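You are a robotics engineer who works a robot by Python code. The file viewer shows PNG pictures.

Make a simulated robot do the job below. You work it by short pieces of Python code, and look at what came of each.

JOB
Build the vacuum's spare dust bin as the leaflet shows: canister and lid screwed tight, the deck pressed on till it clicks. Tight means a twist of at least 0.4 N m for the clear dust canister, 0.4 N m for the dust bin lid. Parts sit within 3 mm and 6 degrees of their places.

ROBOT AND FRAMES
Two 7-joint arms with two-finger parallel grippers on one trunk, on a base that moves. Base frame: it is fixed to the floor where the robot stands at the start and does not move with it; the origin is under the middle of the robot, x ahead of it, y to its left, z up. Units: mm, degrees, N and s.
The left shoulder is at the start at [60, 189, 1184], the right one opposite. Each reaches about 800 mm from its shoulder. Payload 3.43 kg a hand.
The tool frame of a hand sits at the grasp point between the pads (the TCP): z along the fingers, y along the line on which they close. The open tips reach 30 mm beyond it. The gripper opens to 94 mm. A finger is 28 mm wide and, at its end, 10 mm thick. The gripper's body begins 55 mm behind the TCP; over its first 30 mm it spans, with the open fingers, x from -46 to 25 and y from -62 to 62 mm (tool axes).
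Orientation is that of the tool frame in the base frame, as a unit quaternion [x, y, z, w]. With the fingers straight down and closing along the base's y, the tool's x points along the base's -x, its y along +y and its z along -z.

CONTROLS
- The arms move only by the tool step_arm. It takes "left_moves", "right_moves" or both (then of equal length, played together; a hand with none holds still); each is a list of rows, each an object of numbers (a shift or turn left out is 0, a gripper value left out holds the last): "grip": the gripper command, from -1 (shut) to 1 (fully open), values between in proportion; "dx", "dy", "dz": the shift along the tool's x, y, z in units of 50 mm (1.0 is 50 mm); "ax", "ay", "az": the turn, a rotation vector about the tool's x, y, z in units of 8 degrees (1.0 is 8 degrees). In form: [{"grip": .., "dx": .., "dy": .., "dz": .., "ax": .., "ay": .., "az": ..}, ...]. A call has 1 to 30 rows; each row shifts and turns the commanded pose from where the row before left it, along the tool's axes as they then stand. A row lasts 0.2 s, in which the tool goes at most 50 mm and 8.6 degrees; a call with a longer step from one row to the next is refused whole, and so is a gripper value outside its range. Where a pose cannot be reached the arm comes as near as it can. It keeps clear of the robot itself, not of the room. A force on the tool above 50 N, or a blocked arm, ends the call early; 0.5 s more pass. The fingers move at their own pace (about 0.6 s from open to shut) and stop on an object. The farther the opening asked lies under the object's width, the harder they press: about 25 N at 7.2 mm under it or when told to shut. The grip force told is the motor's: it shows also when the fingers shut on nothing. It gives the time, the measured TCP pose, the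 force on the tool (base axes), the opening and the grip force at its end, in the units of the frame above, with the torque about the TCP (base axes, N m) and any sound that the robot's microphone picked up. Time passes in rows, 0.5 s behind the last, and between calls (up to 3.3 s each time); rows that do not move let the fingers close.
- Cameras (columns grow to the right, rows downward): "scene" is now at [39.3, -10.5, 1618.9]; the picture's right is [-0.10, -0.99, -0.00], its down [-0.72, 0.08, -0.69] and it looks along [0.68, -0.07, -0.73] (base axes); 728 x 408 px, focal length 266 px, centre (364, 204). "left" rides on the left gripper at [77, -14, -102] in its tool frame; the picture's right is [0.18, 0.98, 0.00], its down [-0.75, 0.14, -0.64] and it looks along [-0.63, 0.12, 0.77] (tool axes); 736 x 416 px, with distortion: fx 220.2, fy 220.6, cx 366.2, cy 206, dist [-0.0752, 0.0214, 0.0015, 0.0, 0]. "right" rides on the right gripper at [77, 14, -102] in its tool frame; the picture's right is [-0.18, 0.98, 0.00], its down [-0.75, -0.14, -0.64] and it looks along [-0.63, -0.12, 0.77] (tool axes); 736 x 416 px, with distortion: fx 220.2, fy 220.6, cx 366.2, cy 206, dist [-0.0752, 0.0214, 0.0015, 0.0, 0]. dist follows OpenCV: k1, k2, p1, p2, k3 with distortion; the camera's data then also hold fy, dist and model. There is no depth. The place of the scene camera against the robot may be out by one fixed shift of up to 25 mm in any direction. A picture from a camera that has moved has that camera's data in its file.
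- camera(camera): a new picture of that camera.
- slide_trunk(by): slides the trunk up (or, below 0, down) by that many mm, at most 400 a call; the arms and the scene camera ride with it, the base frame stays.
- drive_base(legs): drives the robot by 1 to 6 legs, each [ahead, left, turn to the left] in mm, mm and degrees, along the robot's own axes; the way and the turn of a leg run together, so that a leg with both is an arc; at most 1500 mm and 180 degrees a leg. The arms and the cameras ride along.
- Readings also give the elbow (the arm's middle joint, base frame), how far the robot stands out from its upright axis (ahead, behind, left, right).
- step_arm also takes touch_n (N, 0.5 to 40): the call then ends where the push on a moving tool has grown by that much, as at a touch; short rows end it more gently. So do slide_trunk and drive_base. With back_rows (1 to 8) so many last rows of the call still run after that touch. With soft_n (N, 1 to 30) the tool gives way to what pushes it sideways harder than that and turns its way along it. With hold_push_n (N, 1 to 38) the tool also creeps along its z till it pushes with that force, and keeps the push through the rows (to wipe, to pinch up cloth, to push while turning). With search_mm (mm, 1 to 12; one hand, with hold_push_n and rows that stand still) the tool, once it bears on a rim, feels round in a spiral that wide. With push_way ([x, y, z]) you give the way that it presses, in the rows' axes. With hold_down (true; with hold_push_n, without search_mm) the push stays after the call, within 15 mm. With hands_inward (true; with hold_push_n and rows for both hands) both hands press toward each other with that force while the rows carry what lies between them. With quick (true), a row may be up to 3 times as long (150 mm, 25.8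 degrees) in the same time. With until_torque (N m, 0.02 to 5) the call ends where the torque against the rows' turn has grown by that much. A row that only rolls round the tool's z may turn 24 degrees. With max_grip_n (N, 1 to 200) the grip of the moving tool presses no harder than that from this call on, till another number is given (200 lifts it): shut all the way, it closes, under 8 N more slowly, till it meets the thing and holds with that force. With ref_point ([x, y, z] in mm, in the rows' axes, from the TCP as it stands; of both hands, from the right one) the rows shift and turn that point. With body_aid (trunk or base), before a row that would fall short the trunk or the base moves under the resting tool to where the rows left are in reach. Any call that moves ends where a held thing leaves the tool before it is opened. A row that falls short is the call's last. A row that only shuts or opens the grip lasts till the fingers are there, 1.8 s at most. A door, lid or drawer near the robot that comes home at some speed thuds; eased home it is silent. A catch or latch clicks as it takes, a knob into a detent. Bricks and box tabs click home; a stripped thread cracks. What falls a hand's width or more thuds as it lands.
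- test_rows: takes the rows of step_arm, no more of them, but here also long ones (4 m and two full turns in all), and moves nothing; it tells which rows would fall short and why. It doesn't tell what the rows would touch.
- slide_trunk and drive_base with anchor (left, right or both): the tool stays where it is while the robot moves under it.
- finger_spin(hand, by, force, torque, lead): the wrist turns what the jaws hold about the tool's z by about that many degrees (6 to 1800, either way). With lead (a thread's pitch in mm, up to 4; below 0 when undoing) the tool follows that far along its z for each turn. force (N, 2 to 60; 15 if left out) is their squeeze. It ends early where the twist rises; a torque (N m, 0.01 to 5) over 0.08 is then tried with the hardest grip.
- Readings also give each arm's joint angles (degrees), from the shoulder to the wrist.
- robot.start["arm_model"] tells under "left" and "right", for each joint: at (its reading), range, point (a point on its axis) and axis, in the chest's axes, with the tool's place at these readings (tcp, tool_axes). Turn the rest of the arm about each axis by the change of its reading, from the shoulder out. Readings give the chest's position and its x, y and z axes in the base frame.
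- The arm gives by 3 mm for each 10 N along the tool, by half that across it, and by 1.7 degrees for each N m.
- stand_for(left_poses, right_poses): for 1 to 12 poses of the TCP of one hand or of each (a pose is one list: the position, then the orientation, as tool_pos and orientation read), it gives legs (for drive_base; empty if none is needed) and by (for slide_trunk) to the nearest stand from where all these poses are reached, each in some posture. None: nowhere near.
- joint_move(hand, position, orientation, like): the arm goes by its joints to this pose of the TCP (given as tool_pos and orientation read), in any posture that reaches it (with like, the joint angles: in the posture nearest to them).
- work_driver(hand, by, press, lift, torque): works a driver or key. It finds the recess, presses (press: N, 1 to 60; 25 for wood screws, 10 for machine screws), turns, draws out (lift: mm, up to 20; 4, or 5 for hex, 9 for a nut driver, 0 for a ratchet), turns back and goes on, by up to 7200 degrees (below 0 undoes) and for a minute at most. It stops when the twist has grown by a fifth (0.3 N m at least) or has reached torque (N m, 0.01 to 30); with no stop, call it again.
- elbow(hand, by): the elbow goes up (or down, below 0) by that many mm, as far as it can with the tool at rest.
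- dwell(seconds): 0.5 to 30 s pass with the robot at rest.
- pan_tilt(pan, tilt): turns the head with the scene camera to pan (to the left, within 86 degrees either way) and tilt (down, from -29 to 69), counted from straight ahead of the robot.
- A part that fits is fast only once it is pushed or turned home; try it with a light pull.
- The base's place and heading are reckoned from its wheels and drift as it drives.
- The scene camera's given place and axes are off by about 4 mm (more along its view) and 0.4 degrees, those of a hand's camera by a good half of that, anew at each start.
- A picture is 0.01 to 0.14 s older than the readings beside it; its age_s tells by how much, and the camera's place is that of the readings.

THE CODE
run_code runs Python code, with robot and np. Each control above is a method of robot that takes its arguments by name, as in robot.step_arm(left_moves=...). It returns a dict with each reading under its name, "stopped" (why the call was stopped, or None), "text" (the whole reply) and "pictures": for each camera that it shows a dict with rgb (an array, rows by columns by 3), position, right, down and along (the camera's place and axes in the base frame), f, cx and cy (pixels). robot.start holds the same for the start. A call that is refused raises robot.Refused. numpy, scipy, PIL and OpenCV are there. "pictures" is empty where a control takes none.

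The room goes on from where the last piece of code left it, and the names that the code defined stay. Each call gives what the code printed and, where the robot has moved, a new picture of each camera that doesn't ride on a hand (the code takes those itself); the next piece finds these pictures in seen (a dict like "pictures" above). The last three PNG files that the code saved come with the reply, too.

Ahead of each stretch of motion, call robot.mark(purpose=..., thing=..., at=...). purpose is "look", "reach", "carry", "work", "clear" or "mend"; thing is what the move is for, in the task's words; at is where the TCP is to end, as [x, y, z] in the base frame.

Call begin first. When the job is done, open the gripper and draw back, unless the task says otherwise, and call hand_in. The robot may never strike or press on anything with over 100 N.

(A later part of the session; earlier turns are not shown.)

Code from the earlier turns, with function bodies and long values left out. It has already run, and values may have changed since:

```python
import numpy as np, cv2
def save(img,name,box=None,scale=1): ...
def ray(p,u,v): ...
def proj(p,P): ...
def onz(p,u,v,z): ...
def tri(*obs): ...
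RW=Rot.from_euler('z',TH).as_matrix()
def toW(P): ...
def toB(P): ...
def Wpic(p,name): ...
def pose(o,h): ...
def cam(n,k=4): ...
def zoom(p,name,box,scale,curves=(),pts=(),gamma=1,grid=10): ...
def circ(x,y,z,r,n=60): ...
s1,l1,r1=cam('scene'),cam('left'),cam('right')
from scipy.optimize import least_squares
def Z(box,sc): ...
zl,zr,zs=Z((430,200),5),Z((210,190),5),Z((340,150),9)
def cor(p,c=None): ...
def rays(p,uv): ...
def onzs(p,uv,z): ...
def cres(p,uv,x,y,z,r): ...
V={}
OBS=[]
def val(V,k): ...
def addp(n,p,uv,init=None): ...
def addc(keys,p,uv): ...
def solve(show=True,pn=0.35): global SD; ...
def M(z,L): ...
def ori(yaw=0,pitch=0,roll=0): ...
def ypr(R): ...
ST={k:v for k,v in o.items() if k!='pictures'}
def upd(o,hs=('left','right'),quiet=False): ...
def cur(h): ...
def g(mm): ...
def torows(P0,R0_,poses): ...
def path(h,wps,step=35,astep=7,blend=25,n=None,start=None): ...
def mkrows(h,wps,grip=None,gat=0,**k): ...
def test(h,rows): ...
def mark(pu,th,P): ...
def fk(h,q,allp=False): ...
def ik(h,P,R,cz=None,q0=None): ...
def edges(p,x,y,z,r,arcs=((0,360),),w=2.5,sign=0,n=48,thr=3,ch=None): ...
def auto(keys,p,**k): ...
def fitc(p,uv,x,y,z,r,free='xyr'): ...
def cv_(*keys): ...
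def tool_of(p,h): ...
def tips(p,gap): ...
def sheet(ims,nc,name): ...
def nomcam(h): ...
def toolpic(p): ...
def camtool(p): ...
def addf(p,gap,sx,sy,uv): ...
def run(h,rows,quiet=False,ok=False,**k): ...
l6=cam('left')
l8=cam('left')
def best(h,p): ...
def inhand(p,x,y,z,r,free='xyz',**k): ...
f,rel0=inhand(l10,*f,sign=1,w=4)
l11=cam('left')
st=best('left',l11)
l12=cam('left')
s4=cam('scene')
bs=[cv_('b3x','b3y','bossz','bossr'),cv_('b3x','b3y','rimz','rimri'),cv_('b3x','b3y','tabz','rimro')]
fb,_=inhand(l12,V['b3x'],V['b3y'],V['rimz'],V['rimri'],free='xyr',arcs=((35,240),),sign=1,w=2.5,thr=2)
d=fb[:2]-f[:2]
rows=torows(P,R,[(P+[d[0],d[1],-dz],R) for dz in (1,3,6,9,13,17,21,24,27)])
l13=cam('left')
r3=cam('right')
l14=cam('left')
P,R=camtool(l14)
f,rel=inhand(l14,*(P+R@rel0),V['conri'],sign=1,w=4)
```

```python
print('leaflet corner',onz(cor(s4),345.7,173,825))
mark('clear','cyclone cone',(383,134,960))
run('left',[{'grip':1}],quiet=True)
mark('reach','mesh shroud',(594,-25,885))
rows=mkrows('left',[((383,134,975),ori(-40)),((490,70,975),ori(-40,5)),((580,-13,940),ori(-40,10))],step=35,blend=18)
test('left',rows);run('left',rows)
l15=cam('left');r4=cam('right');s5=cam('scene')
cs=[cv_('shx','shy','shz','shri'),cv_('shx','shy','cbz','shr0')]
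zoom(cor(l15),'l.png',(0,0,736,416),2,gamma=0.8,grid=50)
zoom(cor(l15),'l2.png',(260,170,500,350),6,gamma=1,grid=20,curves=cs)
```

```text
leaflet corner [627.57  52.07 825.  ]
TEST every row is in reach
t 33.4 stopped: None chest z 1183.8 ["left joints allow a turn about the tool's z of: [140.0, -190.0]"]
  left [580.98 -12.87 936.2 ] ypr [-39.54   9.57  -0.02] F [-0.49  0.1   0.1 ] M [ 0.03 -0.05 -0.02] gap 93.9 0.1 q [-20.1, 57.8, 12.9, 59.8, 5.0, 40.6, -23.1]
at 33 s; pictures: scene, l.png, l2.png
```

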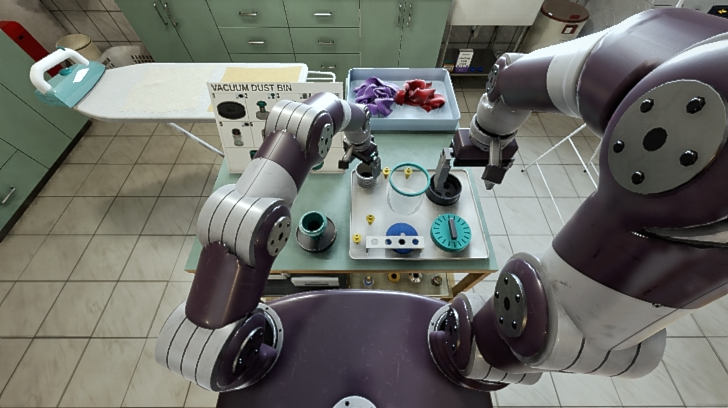

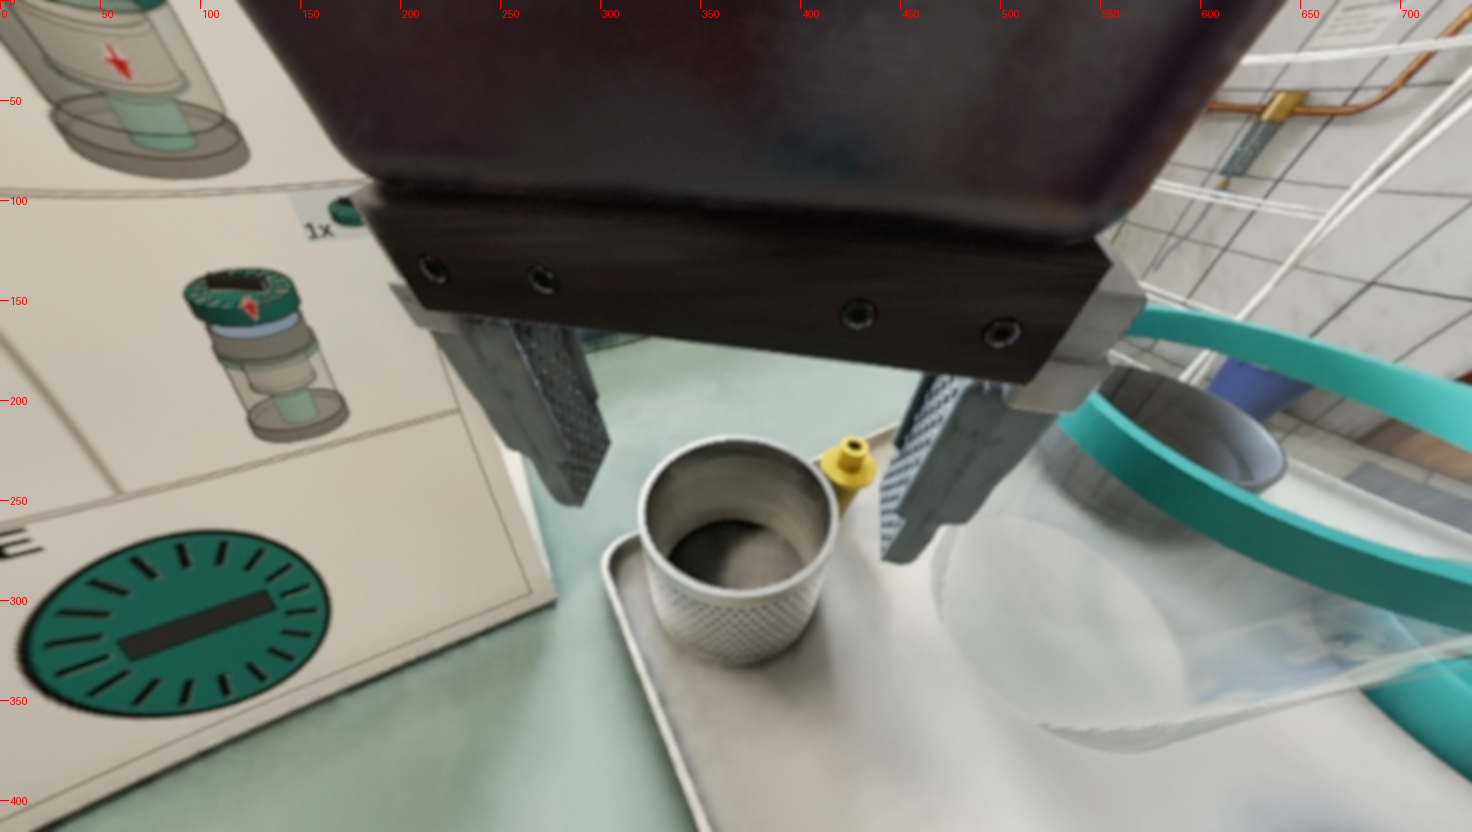

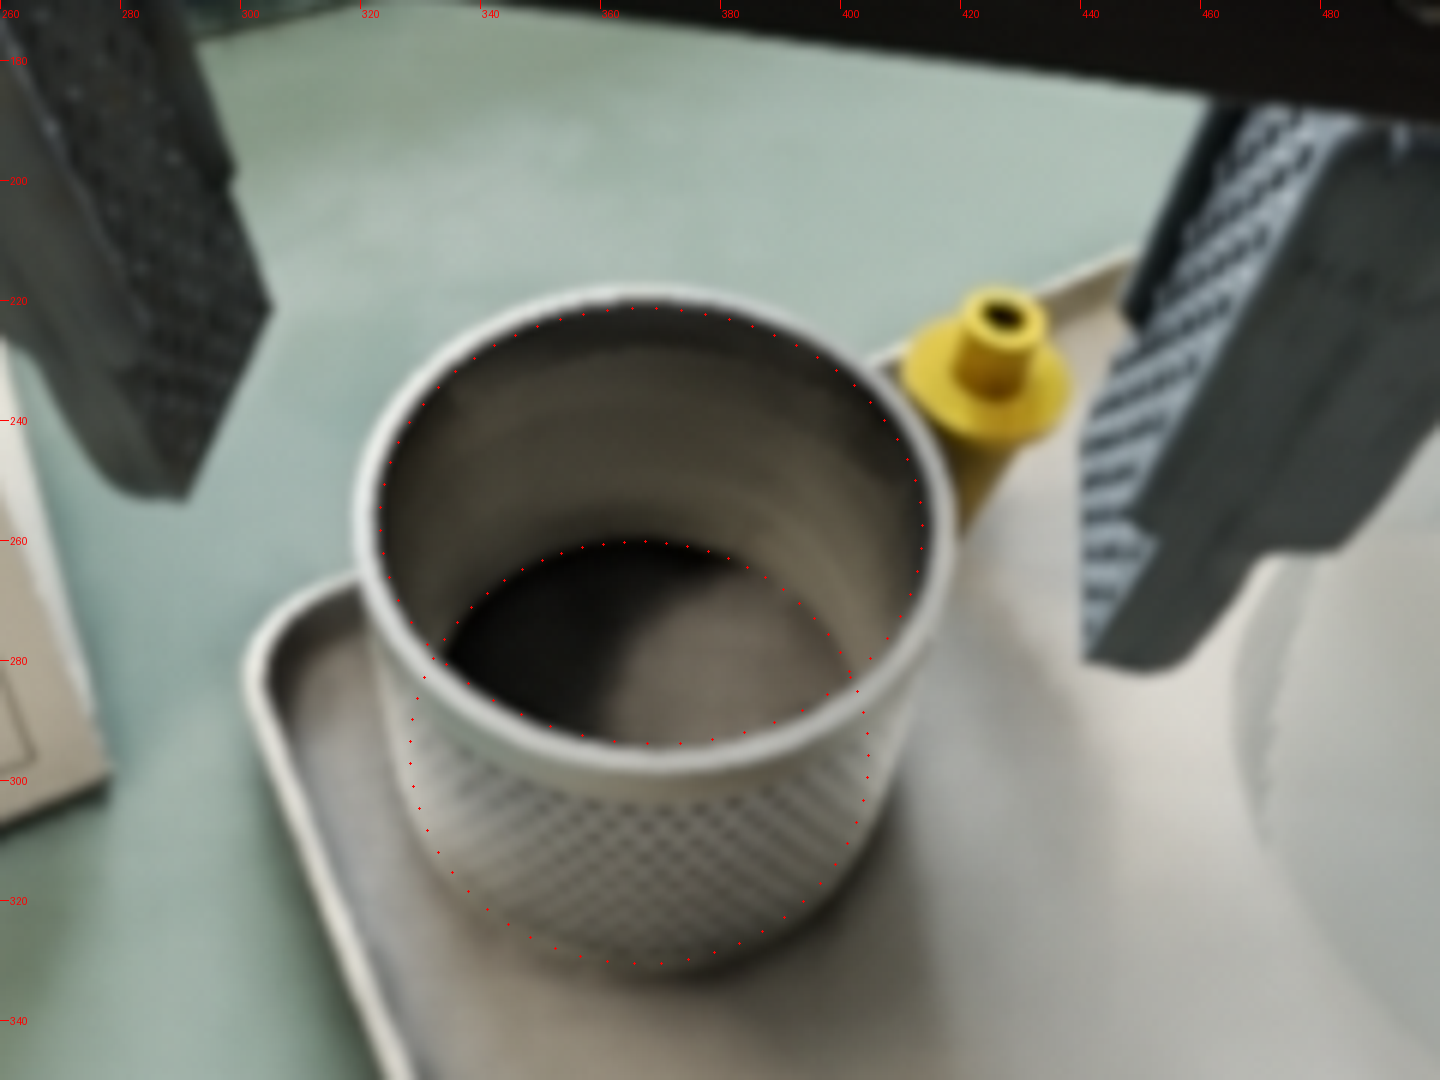

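```python
z=Z((260,170),6)
auto(('shx','shy','shz','shri'),l15,sign=1,w=3)
addp('Ctop',l15,z(1005,315),(603,-93,880));addp('Ctop',s1,zs(423,167))
OBS.append(('p',l8,np.array(Z((230,150),6)(861,243)),('Ctopx','Ctopy','cbz')))
solve(('sh','C','D','can','cb'),pn=.6)
P,R=best('left',l15);T=np.array([V['shx'],V['shy'],0])+[-.8,.6,0]
run('left',mkrows('left',[(T+[0,0,922],ori(-40,10)),(T+[0,0,886],ori(-40,10))],step=20,blend=6,start=(P,R)))
l16=cam('left');print(camtool(l16)[0],ypr(camtool(l16)[1]))
f,rel=inhand(l16,V['shx'],V['shy'],V['shz'],V['shri'],sign=1,w=4)
zoom(cor(l16),'l.png',(0,0,736,416),2,gamma=0.8,grid=50)
cs=[circ(V['canx'],V['cany'],V['canz']+dz,r,120) for dz,r in((0,61),(-10,61),(0,57.5))]+[circ(V['canx'],V['cany'],825,58)]
zoom(cor(l15),'l2.png',(450,130,736,390),5,curves=cs,grid=20)
```

```text
('shz', 'shri') left 48
Dtipx=603.4(1.4) Dtipy=-167.7(1.0) Dtipz=823.3(1.8) Ctipx=602.6(1.5) Ctipy=-92.7(0.8) Ctipz=824.6(1.8) canx=505.3(0.9) cany=-149.6(0.7) canz=955.9(1.2) canro=61.4(0.4) canz0=828.1(1.4) canr0=56.4(0.3) cbz=825.5(1.3) cbr=21.3(0.4) shx=593.1(1.0) shy=-25.1(0.7) shz=886.7(1.3) shri=35.3(0.2) shro=39.8(0.3) shr0=36.0(0.6) Ctopx=601.6(1.1) Ctopy=-92.1(0.9) Ctopz=881.3(1.4)
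{'left': array([ 1.71, -0.77,  4.52,  0.05,  0.13, -0.09]), 'right': array([-0.33, -0.21, -1.92, -0.12,  0.03,  0.18]), 'scene': array([ 9.58,  9.75,  7.55, -0.03,  0.35, -0.13])}
big res [('left', 'canz', 0.59), ('right', 'canz', 0.55), ('scene', 'canz0', 0.56), ('right', 'conz', 0.6), ('scene', 'tabz', 0.53), ('left', 'rimz', 0.56), ('left', 'fz', 0.6), ('left', 'fz', 0.56), ('left', 'rimz', 0.84), ('left', 'rimz', 0.63), ('left', 'floorz', 0.63), ('left', 'rimz', 1.13), ('left', 'conz', 0.66), ('left', 'cfz', 0.72), ('left', 'cbz', 1.01), ('left', 'cbz', 0.6)]
t 34.6 stopped: None chest z 1183.8 ["left joints allow a turn about the tool's z of: [150.0, -190.0]"]
  left [592.56 -24.75 886.  ] ypr [-40.04   9.88   0.22] F [-0.19  0.55  0.3 ] M [ 0.    0.02 -0.03] gap 93.9 0.1 q [-20.8, 68.4, 10.9, 51.0, 4.8, 40.1, -22.8]
[592.7  -26.64 884.57] [-40.1    9.95   0.27]
fit (array([592.6 , -26.19, 886.15,  35.35]), 0.14, 48) in tool [ 0.09  0.29 -1.62]
at 35 s; pictures: scene, l.png, l2.png
```

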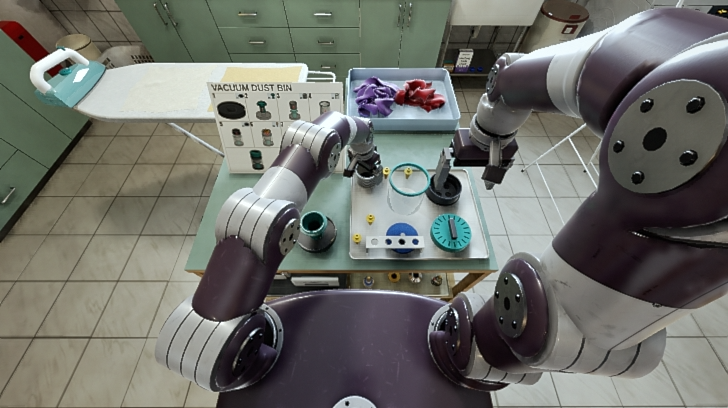

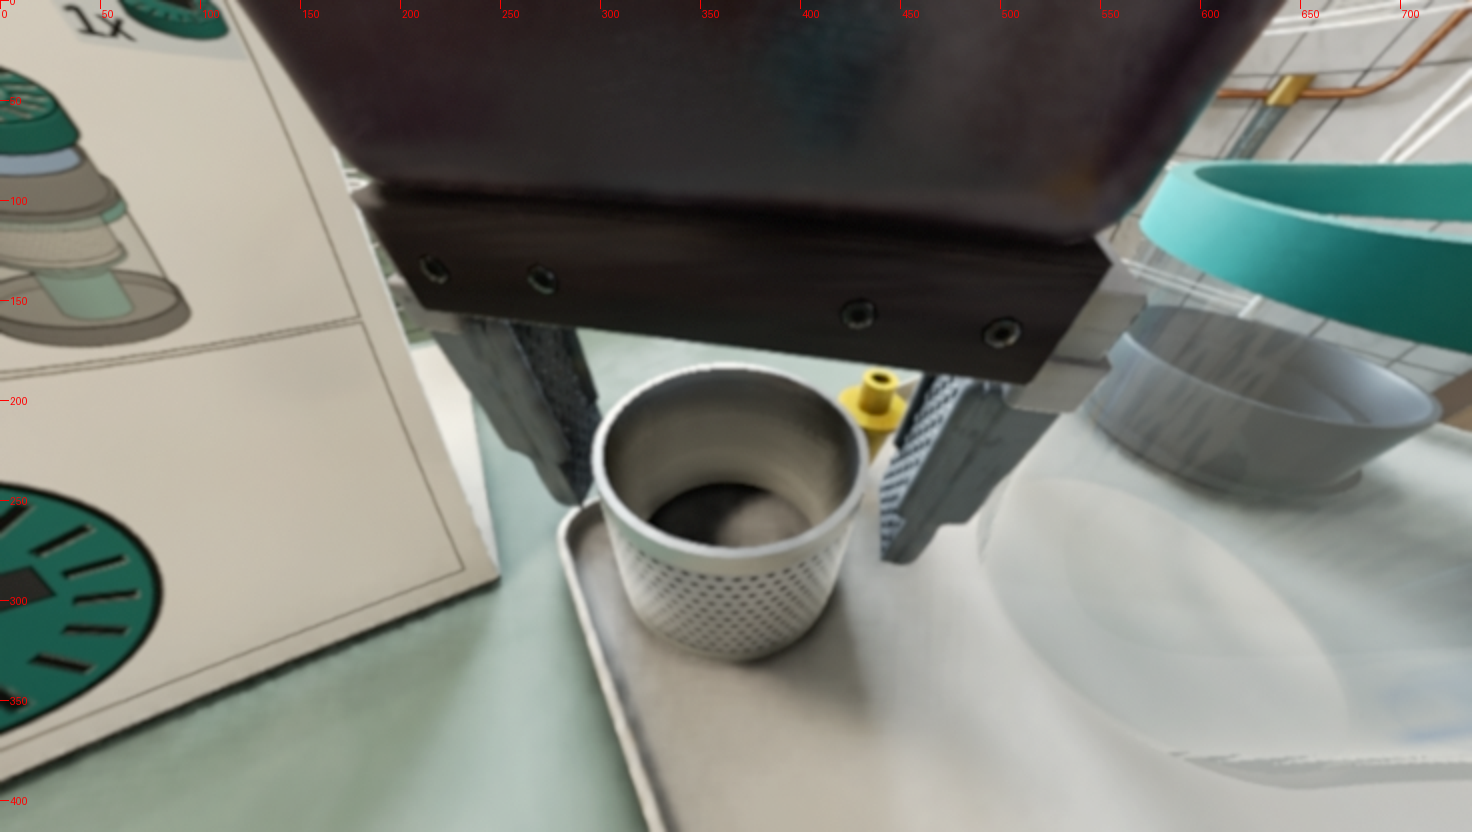

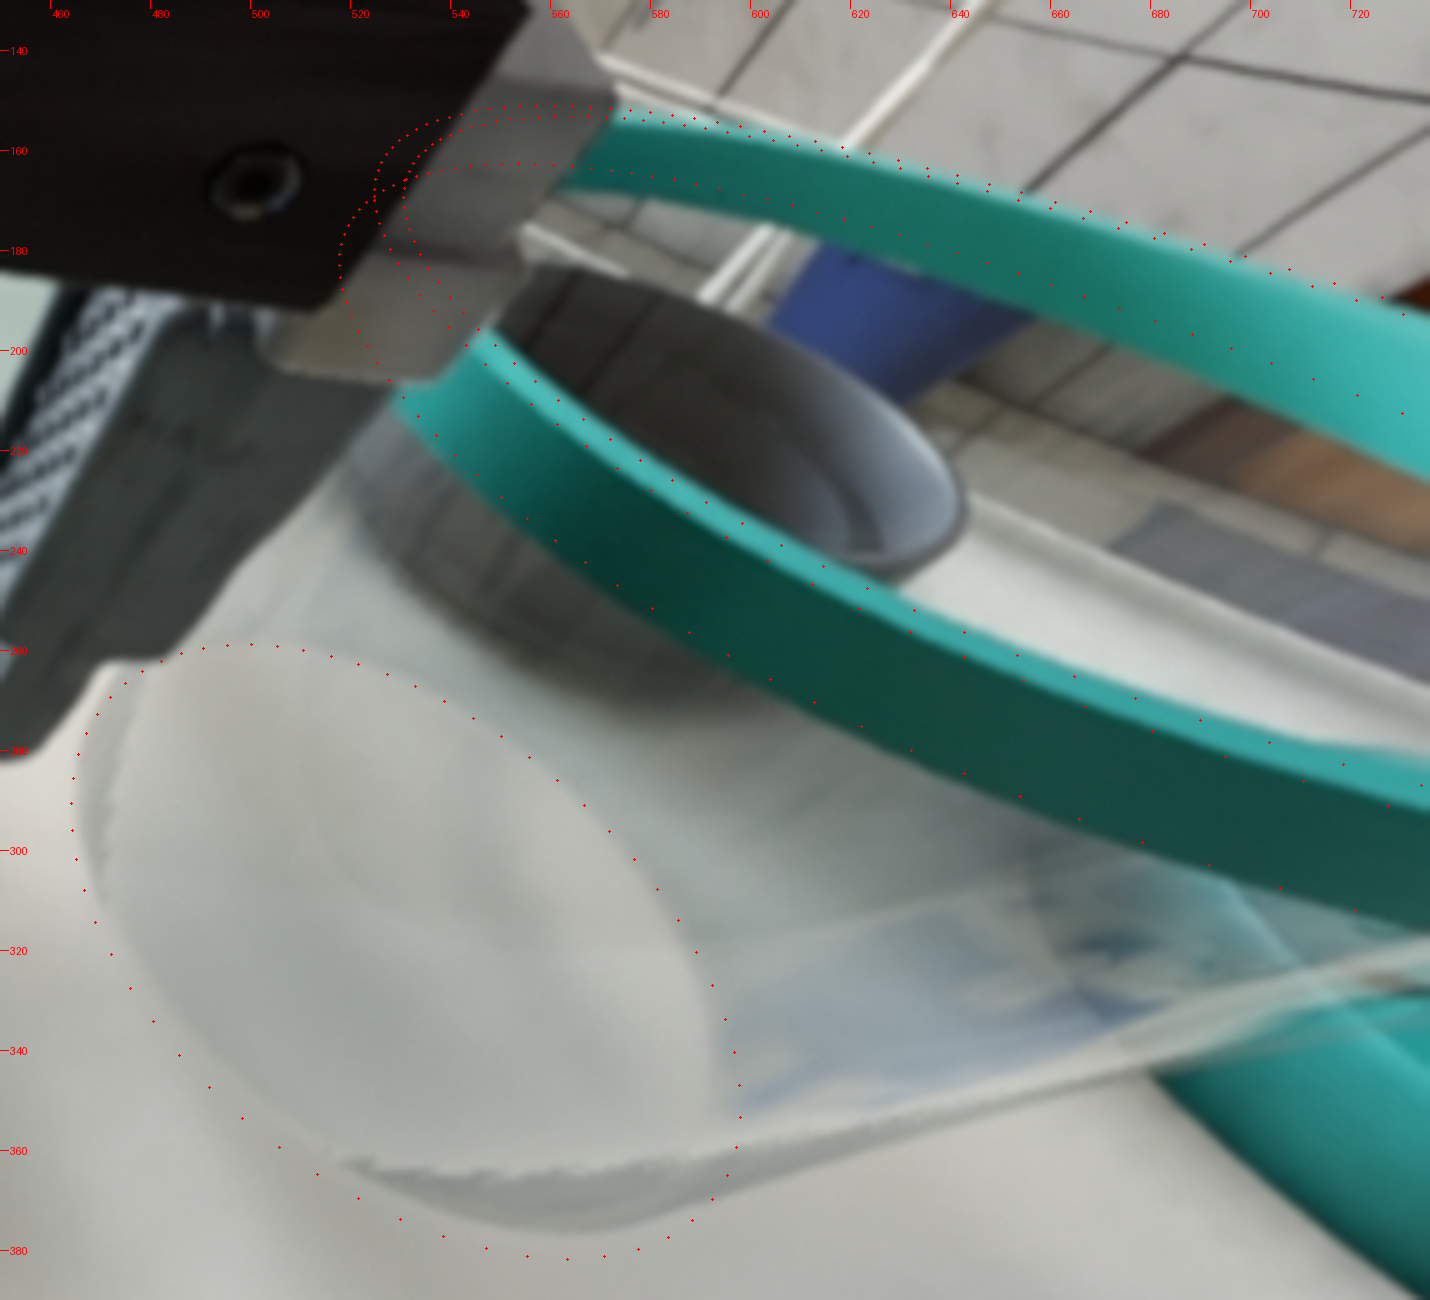

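```python
run('left',[{'grip':-1}])
l17=cam('left');f,rel0=inhand(l17,*f,sign=1,w=4)
st=best('left',l17);Rs=st[1]
mark('carry','mesh shroud',(383,134,961))
rows=mkrows('left',[((591,-22,925),Rs),((520,35,990),Rs),((382.5,134.3,992),Rs),((382.5,134.3,977),Rs)],step=30,blend=12,start=st)
test('left',rows);run('left',rows)
l18=cam('left');P,R=camtool(l18);print(P,ypr(R));f,rel=inhand(l18,*(P+R@rel0),V['shri'],sign=1,w=4)
r5=cam('right')
bs=[circ(382.3,134.3,909,31.1),circ(382.3,134.3,900,41),circ(382.3,134.3,V['rimz'],V['rimri'])]
zoom(cor(l18),'l2.png',(270,170,470,416),5,gamma=0.7,grid=20,curves=bs+[circ(f[0],f[1],f[2]-61,35.4)])
zoom(cor(r5),'r.png',(20,280,240,416),6,gamma=0.8,grid=20,curves=bs)
```

```text
t 35.5 stopped: None chest z 1183.8 ["left joints allow a turn about the tool's z of: [150.0, -190.0]"]
  left [592.54 -24.33 886.3 ] ypr [-40.28  10.16   0.07] F [-0.35  0.28  0.1 ] M [ 0.   -0.04  0.03] gap 77.1 25.2 q [-20.7, 68.3, 11.0, 51.1, 5.2, 40.0, -23.2]
fit (array([592.34, -24.91, 886.86,  35.35]), 0.25, 45) in tool [-0.31 -0.51 -1.06]
TEST every row is in reach
t 38.5 stopped: None chest z 1184.1 ["left joints allow a turn about the tool's z of: [120.0, -260.0]"]
  left [382.22 135.41 976.2 ] ypr [-40.28  10.16   0.07] F [-0.17 -0.78  0.1 ] M [ 0.01 -0.04  0.01] gap 77.1 24.9 q [-5.8, 8.7, 40.2, 110.2, 25.0, 13.6, -58.3]
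[381.33 136.01 975.95] [-40.3    9.98  -0.07]
fit (array([381.25, 135.51, 976.94,  35.35]), 0.28, 45) in tool [-0.42 -0.43 -0.93]
at 39 s; pictures: scene, l2.png, r.png
```

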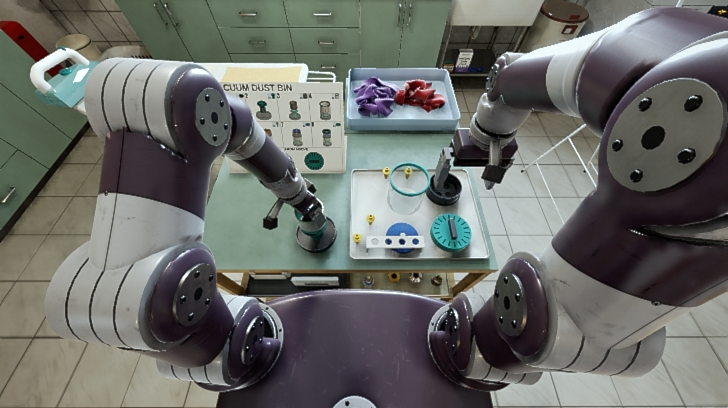

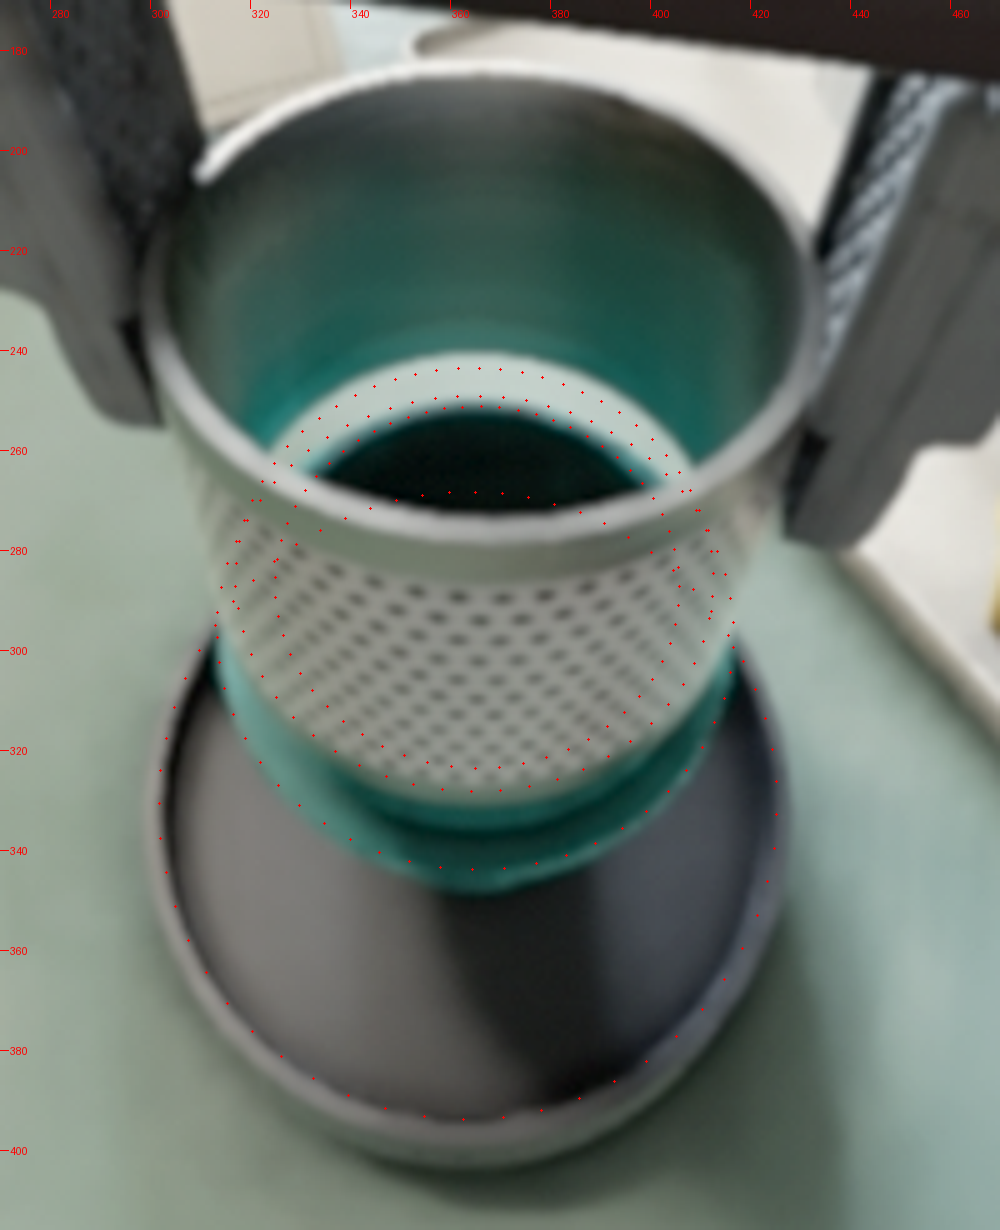

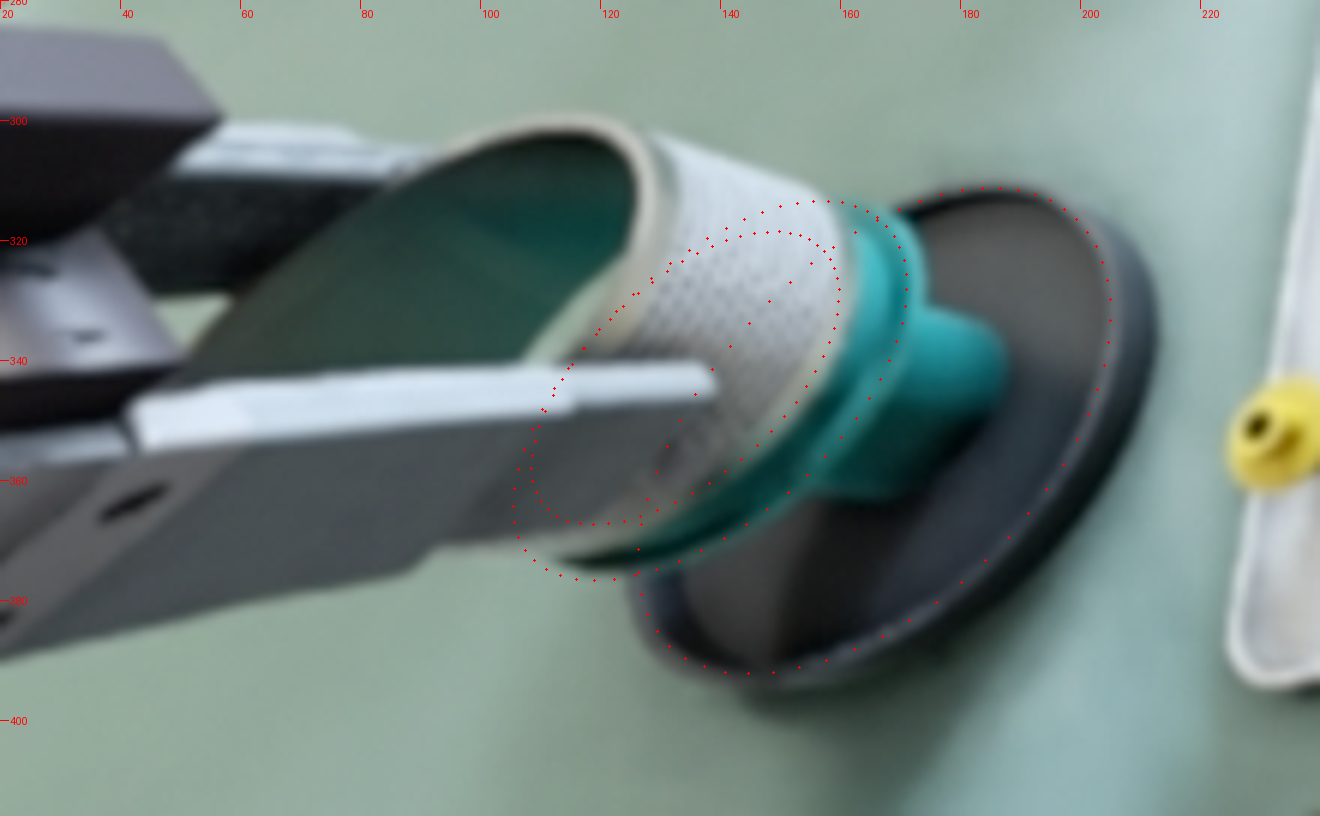

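```python
z=Z((270,170),5)
uvi=M(z,[(290,425),(340,388),(400,363),(480,351),(560,363),(620,390),(670,432)])
uvo=M(z,[(270,716),(320,762),(390,795),(470,807),(550,797),(620,765),(680,712)])
q=cor(l18)
S=least_squares(lambda v:np.r_[cres(q,uvi,v[0],v[1],v[2],v[3]),cres(q,uvo,v[0],v[1],v[2],v[4]),(v[0]-f[0])*.5,(v[1]-f[1])*.5],[f[0],f[1],916,35.4,38]);print('shroud bottom',S.x,S.fun.std())
fb,_=inhand(l18,382.3,134.3,V['rimz'],V['rimri'],free='xyr',arcs=((35,240),),sign=1,w=2.5,thr=2)
fc,_=inhand(l18,382.3,134.3,909,V['conri'],free='xy',arcs=((-80,20),),sign=1,w=2.5,thr=2)
print(fitc(l18,M(z,[(218,680),(250,765),(320,835),(400,875),(560,873),(640,835),(700,770),(735,690)]),382,134,898,40.3,'xyz'))
```

```text
shroud bottom [381.24 135.5  917.39  37.77  37.73] 0.38822495368370036
fit (array([381.11, 135.97, 842.4 ,  58.16]), 0.53, 25) in tool [ 23.29  -0.02 131.51]
fit (array([383.22, 134.3 , 909.  ,  31.15]), 0.51, 13) in tool [ 9.1   0.   66.38]
(array([378.8 , 136.12, 904.19,  40.3 ]), 0.15, 8)
at 39 s; pictures: none, as the robot has not moved
```

```python
P,R=best('left',l18);d=np.array([1.0,-.8])
rows=torows(P,R,[(P+[d[0],d[1],-dz],R) for dz in (1,3,6,9,12,15,18,21)])
o=run('left',rows,touch_n=6)
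l19=cam('left');P,R=camtool(l19);print(P,ypr(R));f,rel=inhand(l19,*(P+R@rel0),V['shri'],sign=1,w=4)
r5=cam('right')
zoom(cor(l19),'l2.png',(270,170,470,416),4,gamma=0.7,grid=20,curves=bs[2:])
zoom(cor(r5),'r.png',(20,280,240,416),6,gamma=0.8,grid=20)
```

```text
t 40.8 stopped: stopped in row 8 (left hand): the force on the tool changed by as much as was asked; the commanded pose now lies on the row's line, as far along as the tool got chest z 1184.0 ["left joints allow a turn about the tool's z of: [120.0, -280.0]", "stopped in row 8 (left hand): the force on the tool changed by as much as was asked; the commanded pose now lies on the row's line, as far along as the tool got"]
  left [383.54 134.41 960.7 ] ypr [-40.28  10.16   0.07] F [ 0.14  0.17 -1.7 ] M [0.07 0.03 0.  ] gap 77.1 25.1 q [-6.2, 9.8, 43.8, 107.5, 28.4, 11.9, -61.4]
[383.21 133.23 959.14] [-40.11  10.09   0.03]
fit (array([383.17, 132.7 , 960.13,  35.35]), 0.25, 47) in tool [-0.48 -0.43 -0.92]
at 41 s; pictures: scene, l2.png, r.png
```

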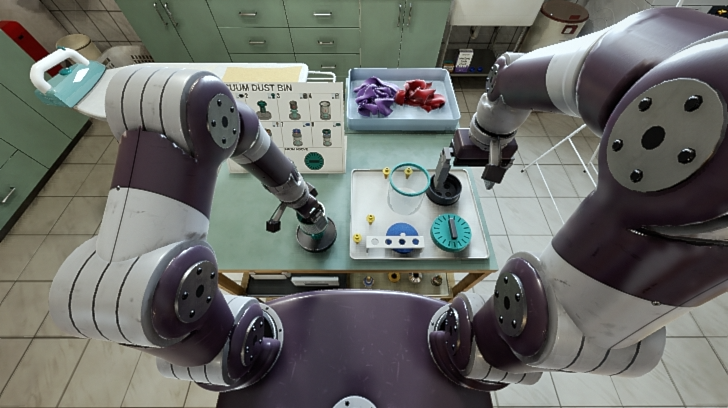

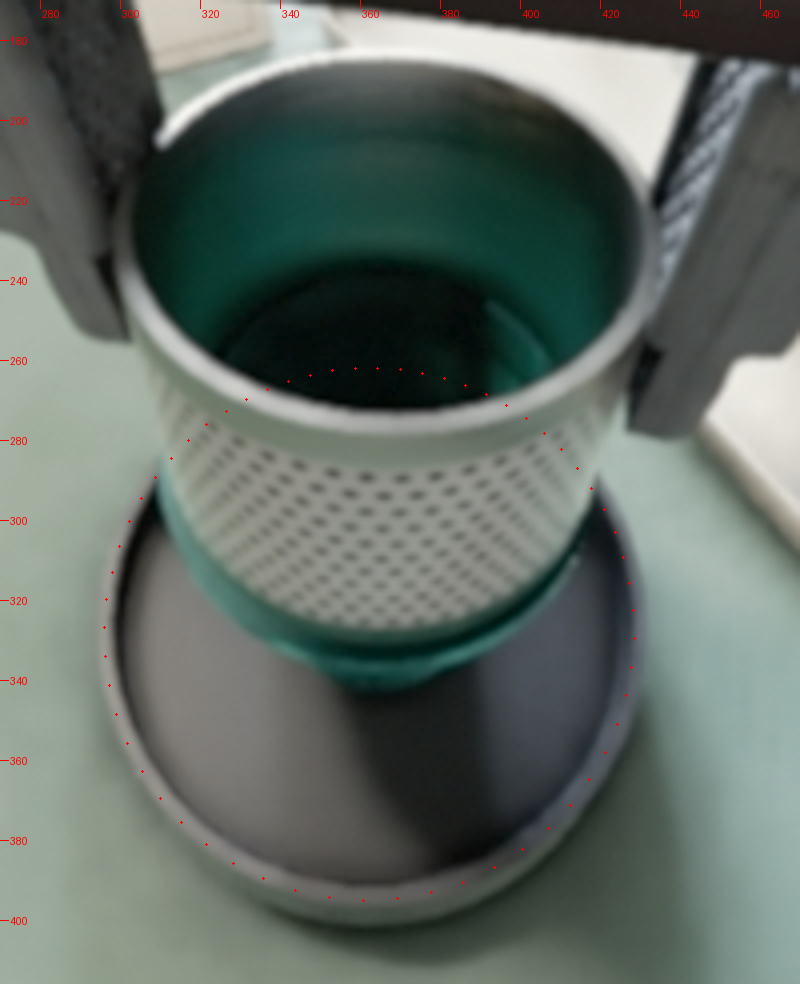

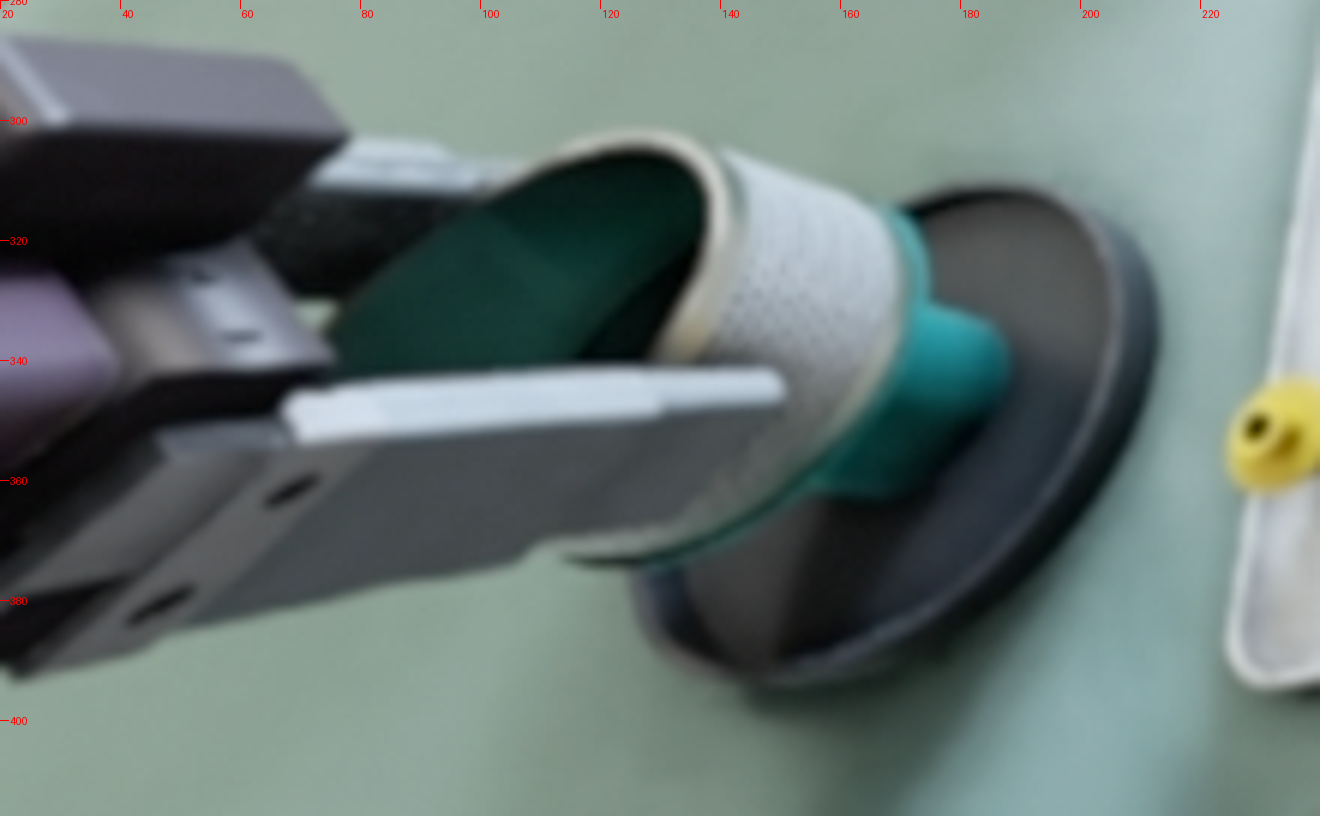

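```python
mark('work','mesh shroud',(383,134,959))
P,R=cur('left')
run('left',torows(P,R,[(P+[0,0,-1.7],R),(P+[0,0,-3.4],R)]))
l20=cam('left');P,R=camtool(l20);f,rel=inhand(l20,*(P+R@rel0),V['shri'],sign=1,w=4)
q=cor(toolpic(l6));z=Z((215,160),7)
for nm,a in dict(tipL=(930,715),stepLin=(915,575),stepLout=(845,545),baseL=(762,165),tipR=(1138,760),stepRin=(1150,608),stepRout=(1205,603),baseR=(1255,200)).items():
    o_,d=ray(q,*z(*a));print(nm,o_+d*(14-o_[0])/d[0])
z=Z((450,130),5)
V.update(canri=57,canzb=945)
addc(('canx','cany','canz','canri'),l15,M(z,[(500,340),(600,425),(740,512),(900,595),(1080,667),(1260,727)]))
addc(('canx','cany','canz','canro'),l15,M(z,[(490,362),(600,454),(740,541),(900,626),(1080,701),(1260,765),(1400,803)]))
addc(('canx','cany','canzb','canro'),l15,M(z,[(440,457),(550,548),(700,645),(900,752),(1080,826),(1260,885)]))
addc(('canx','cany','canz','canri'),l15,M(z,[(640,122),(800,148),(1000,199),(1200,256)]))
addc(('canx','cany','canzb','canri'),l15,M(z,[(640,197),(800,230),(1000,296),(1200,374),(1400,468)]))
OBS[:]=[o for o in OBS if not(o[3][2]=='cbz' and o[3][-1]=='shr0')]
solve(('can','sh'),pn=.7)
```

```text
t 41.6 stopped: None chest z 1184.7 ["left joints allow a turn about the tool's z of: [120.0, -290.0]"]
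  left [383.7  134.69 960.6 ] ypr [-40.27  10.19  -0.04] F [-1.49  0.21  7.2 ] M [-0.07  0.13  0.  ] gap 77.1 25.0 q [-6.0, 9.7, 44.2, 106.9, 28.9, 12.2, -62.2]
fit (array([382.61, 133.93, 961.16,  35.35]), 0.27, 47) in tool [-0.52 -0.44 -0.86]
tipL [14.    9.5  26.71]
stepLin [14.    8.85  2.88]
stepLout [14.   14.13  0.18]
baseL [ 14.    14.29 -39.19]
tipR [14.   -9.39 28.46]
stepRin [14.   -9.49  2.05]
stepRout [ 14.   -13.55   0.07]
baseR [ 14.   -13.58 -41.49]
canx=506.1(0.8) cany=-150.5(0.7) canz=956.1(1.1) canro=60.5(0.2) canz0=826.9(1.4) canr0=56.5(0.3) shx=591.4(1.2) shy=-24.7(0.7) shz=888.8(1.4) shri=35.0(0.3) shro=39.4(0.3) shr0=4922.9(nan) canri=55.9(0.3) canzb=944.6(1.1)
{'left': array([ 1.64, -1.21,  4.27, -0.07,  0.16, -0.11]), 'right': array([-0.24, -0.3 , -2.03, -0.11,  0.03,  0.16]), 'scene': array([10.5 ,  9.21,  7.49, -0.06,  0.31, -0.14])}
big res [('left', 'canz', 0.65), ('right', 'canz', 0.63), ('right', 'conz', 0.64), ('scene', 'tabz', 0.51), ('left', 'rimz', 0.55), ('left', 'fz', 0.62), ('left', 'fz', 0.57), ('left', 'rimz', 0.84), ('left', 'rimz', 0.63), ('left', 'floorz', 0.6), ('left', 'rimz', 1.16), ('left', 'conz', 0.67), ('left', 'cfz', 0.72), ('left', 'canzb', 0.54), ('left', 'canz', 0.56), ('left', 'canzb', 0.83)]
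at 42 s; pictures: scene
```

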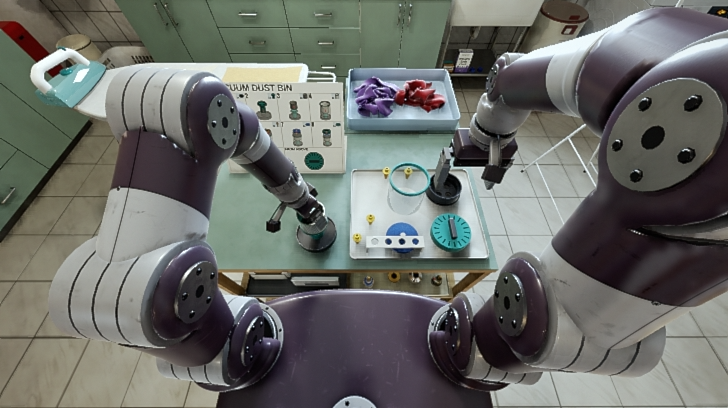

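```python
del V['shr0']
P,R=best('left',l19)
pts=[P+R@[x,-(39.8+t),zz] for x in(14,-14) for t,zz in((0,30),(9.5,30),(9.5,15),(14,15),(9.5,0),(14,0),(14,-40))]
zoom(cor(r5),'r.png',(20,320,170,400),9,gamma=0.8,grid=20,pts=pts)
CEN=np.array([382.8,134.0,0])
for cz in(1184,1284):
    q=[-38,30,20,90,0,30,-160]
    for yw in range(200,-131,-55):
        Rr=ori(yw);q,e=ik('right',CEN+58.3*Rr[:,1]+[0,0,970],Rr,cz,q);print(cz,yw,q,e)
    print('up',ik('right',np.array([448,-150,1120]),ori(90),cz),ik('right',np.array([403,79,1120]),ori(200),cz,[-38,30,20,90,0,30,-160]))
```

```text
1184 200 [ -38.   37.   20.   87.    0.   37. -162.] 0.0
1184 145 [ -43.   31.   23.   95.    0.   31. -102.] 0.0
1184 90 [-51.  34.  21.  91.   0.  34. -40.] 0.0
1184 35 [-52.  43.  16.  79.   0.  42.  17.] 0.0
1184 -20 [-48.  52.  11.  68.   0.  50.  68.] 0.0
1184 -75 [-42.  52.  11.  68.   0.  49. 117.] 0.0
1184 -130 [-38.  43.  16.  80.   0.  41. 168.] 0.0
up (array([ -6.,  22.,   2., 104.,   0.,  52., -84.]), 0.0) (array([ -38.,   35.,  -12.,  101.,    0.,   54., -162.]), 6.3)
1284 200 [ -38.   50.   23.   80.    0.   27. -162.] 0.0
1284 145 [ -43.   44.   27.   88.    0.   21. -102.] 0.0
1284 90 [-51.  47.  25.  84.   0.  24. -40.] 0.0
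1284 35 [-52.  56.  19.  72.   0.  33.  17.] 0.0
1284 -20 [-48.  64.  13.  61.   0.  41.  68.] 0.0
1284 -75 [-42.  64.  13.  62.   0.  41. 117.] 0.0
1284 -130 [-38.  55.  19.  74.   0.  32. 168.] 0.0
up (array([ -6.,  30.,   9., 106.,   0.,  36., -84.]), 0.0) (array([ -38.,   32.,   17.,   88.,    0.,   43., -162.]), 0.0)
at 42 s; pictures: r.png
```

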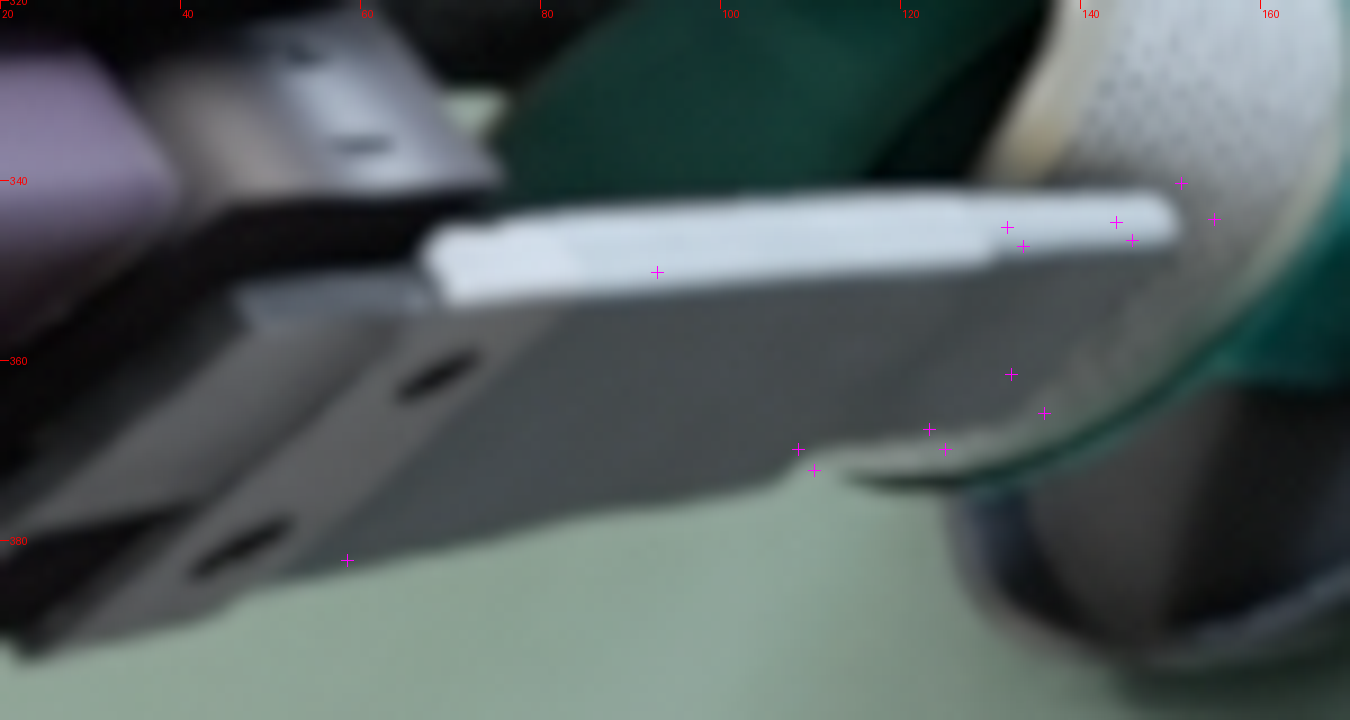

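```python
def run2(L,R,**k):
    o=robot.step_arm(left_moves=L,right_moves=R,**k);upd(o)
    if o['stopped'] and not k: raise RuntimeError(o['stopped'])
    return o
def cmd(h):
    P,R=cur(h);F=R.T@(np.array(ST[h+'_contact_force'])@RW)
    if np.linalg.norm(F)<2: return P,R
    return P-R@(F*[.15,.15,.35]),R
mark('clear','mesh shroud',(390,360,960))
run('left',[{'grip':1}],quiet=True)
mark('reach','clear dust canister',(448,-150.5,962))
L=mkrows('left',[((345,166,1008),ori(-40,10)),((355,230,1005),ori(-36,8)),((390,360,960),ori(-25,5))],n=13,blend=15)
Rr=mkrows('right',[((440,-155,1060),ori(75)),((447.8,-150.5,1012),ori(90))],n=13,grip=g(32),gat=.3,astep=4)
print(robot.test_rows(left_moves=L,right_moves=Rr)['text'])
run2(L,Rr)
r6=cam('right');l21=cam('left');s6=cam('scene')
cs=[cv_('canx','cany','canz','canro'),cv_('canx','cany','canz','canri'),cv_('canx','cany','canz0','canr0')]
zoom(cor(r6),'r.png',(0,0,736,416),2,gamma=0.9,grid=50)
zoom(cor(r6),'r2.png',(330,160,590,380),5.5,grid=20,curves=cs)
zoom(cor(l21),'l.png',(0,0,736,416),2,gamma=0.8,grid=50)
```

```text
every row is in reach
t 46.3 stopped: None chest z 1183.4 ["left joints allow a turn about the tool's z of: [110.0, -240.0]", "right joints allow a turn about the tool's z of: [250.0, -80.0]"]
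  left [390.84 357.7  957.9 ] ypr [-25.03   5.42   0.04] F [ 0.35 -0.28  1.2 ] M [0.03 0.03 0.  ] gap 94.0 0.0 q [29.5, 20.4, 36.8, 96.7, 11.2, 23.3, -64.7]
  right [ 447.65 -149.59 1012.8 ] ypr [90.15 -0.41 -0.04] F [-0.65 -0.17  0.8 ] M [-0.   -0.01 -0.01] gap 32.4 0.1 q [-5.8, 29.1, 10.9, 105.4, -0.7, 34.6, -83.7]
at 46 s; pictures: scene, r.png, r2.png, l.png
```

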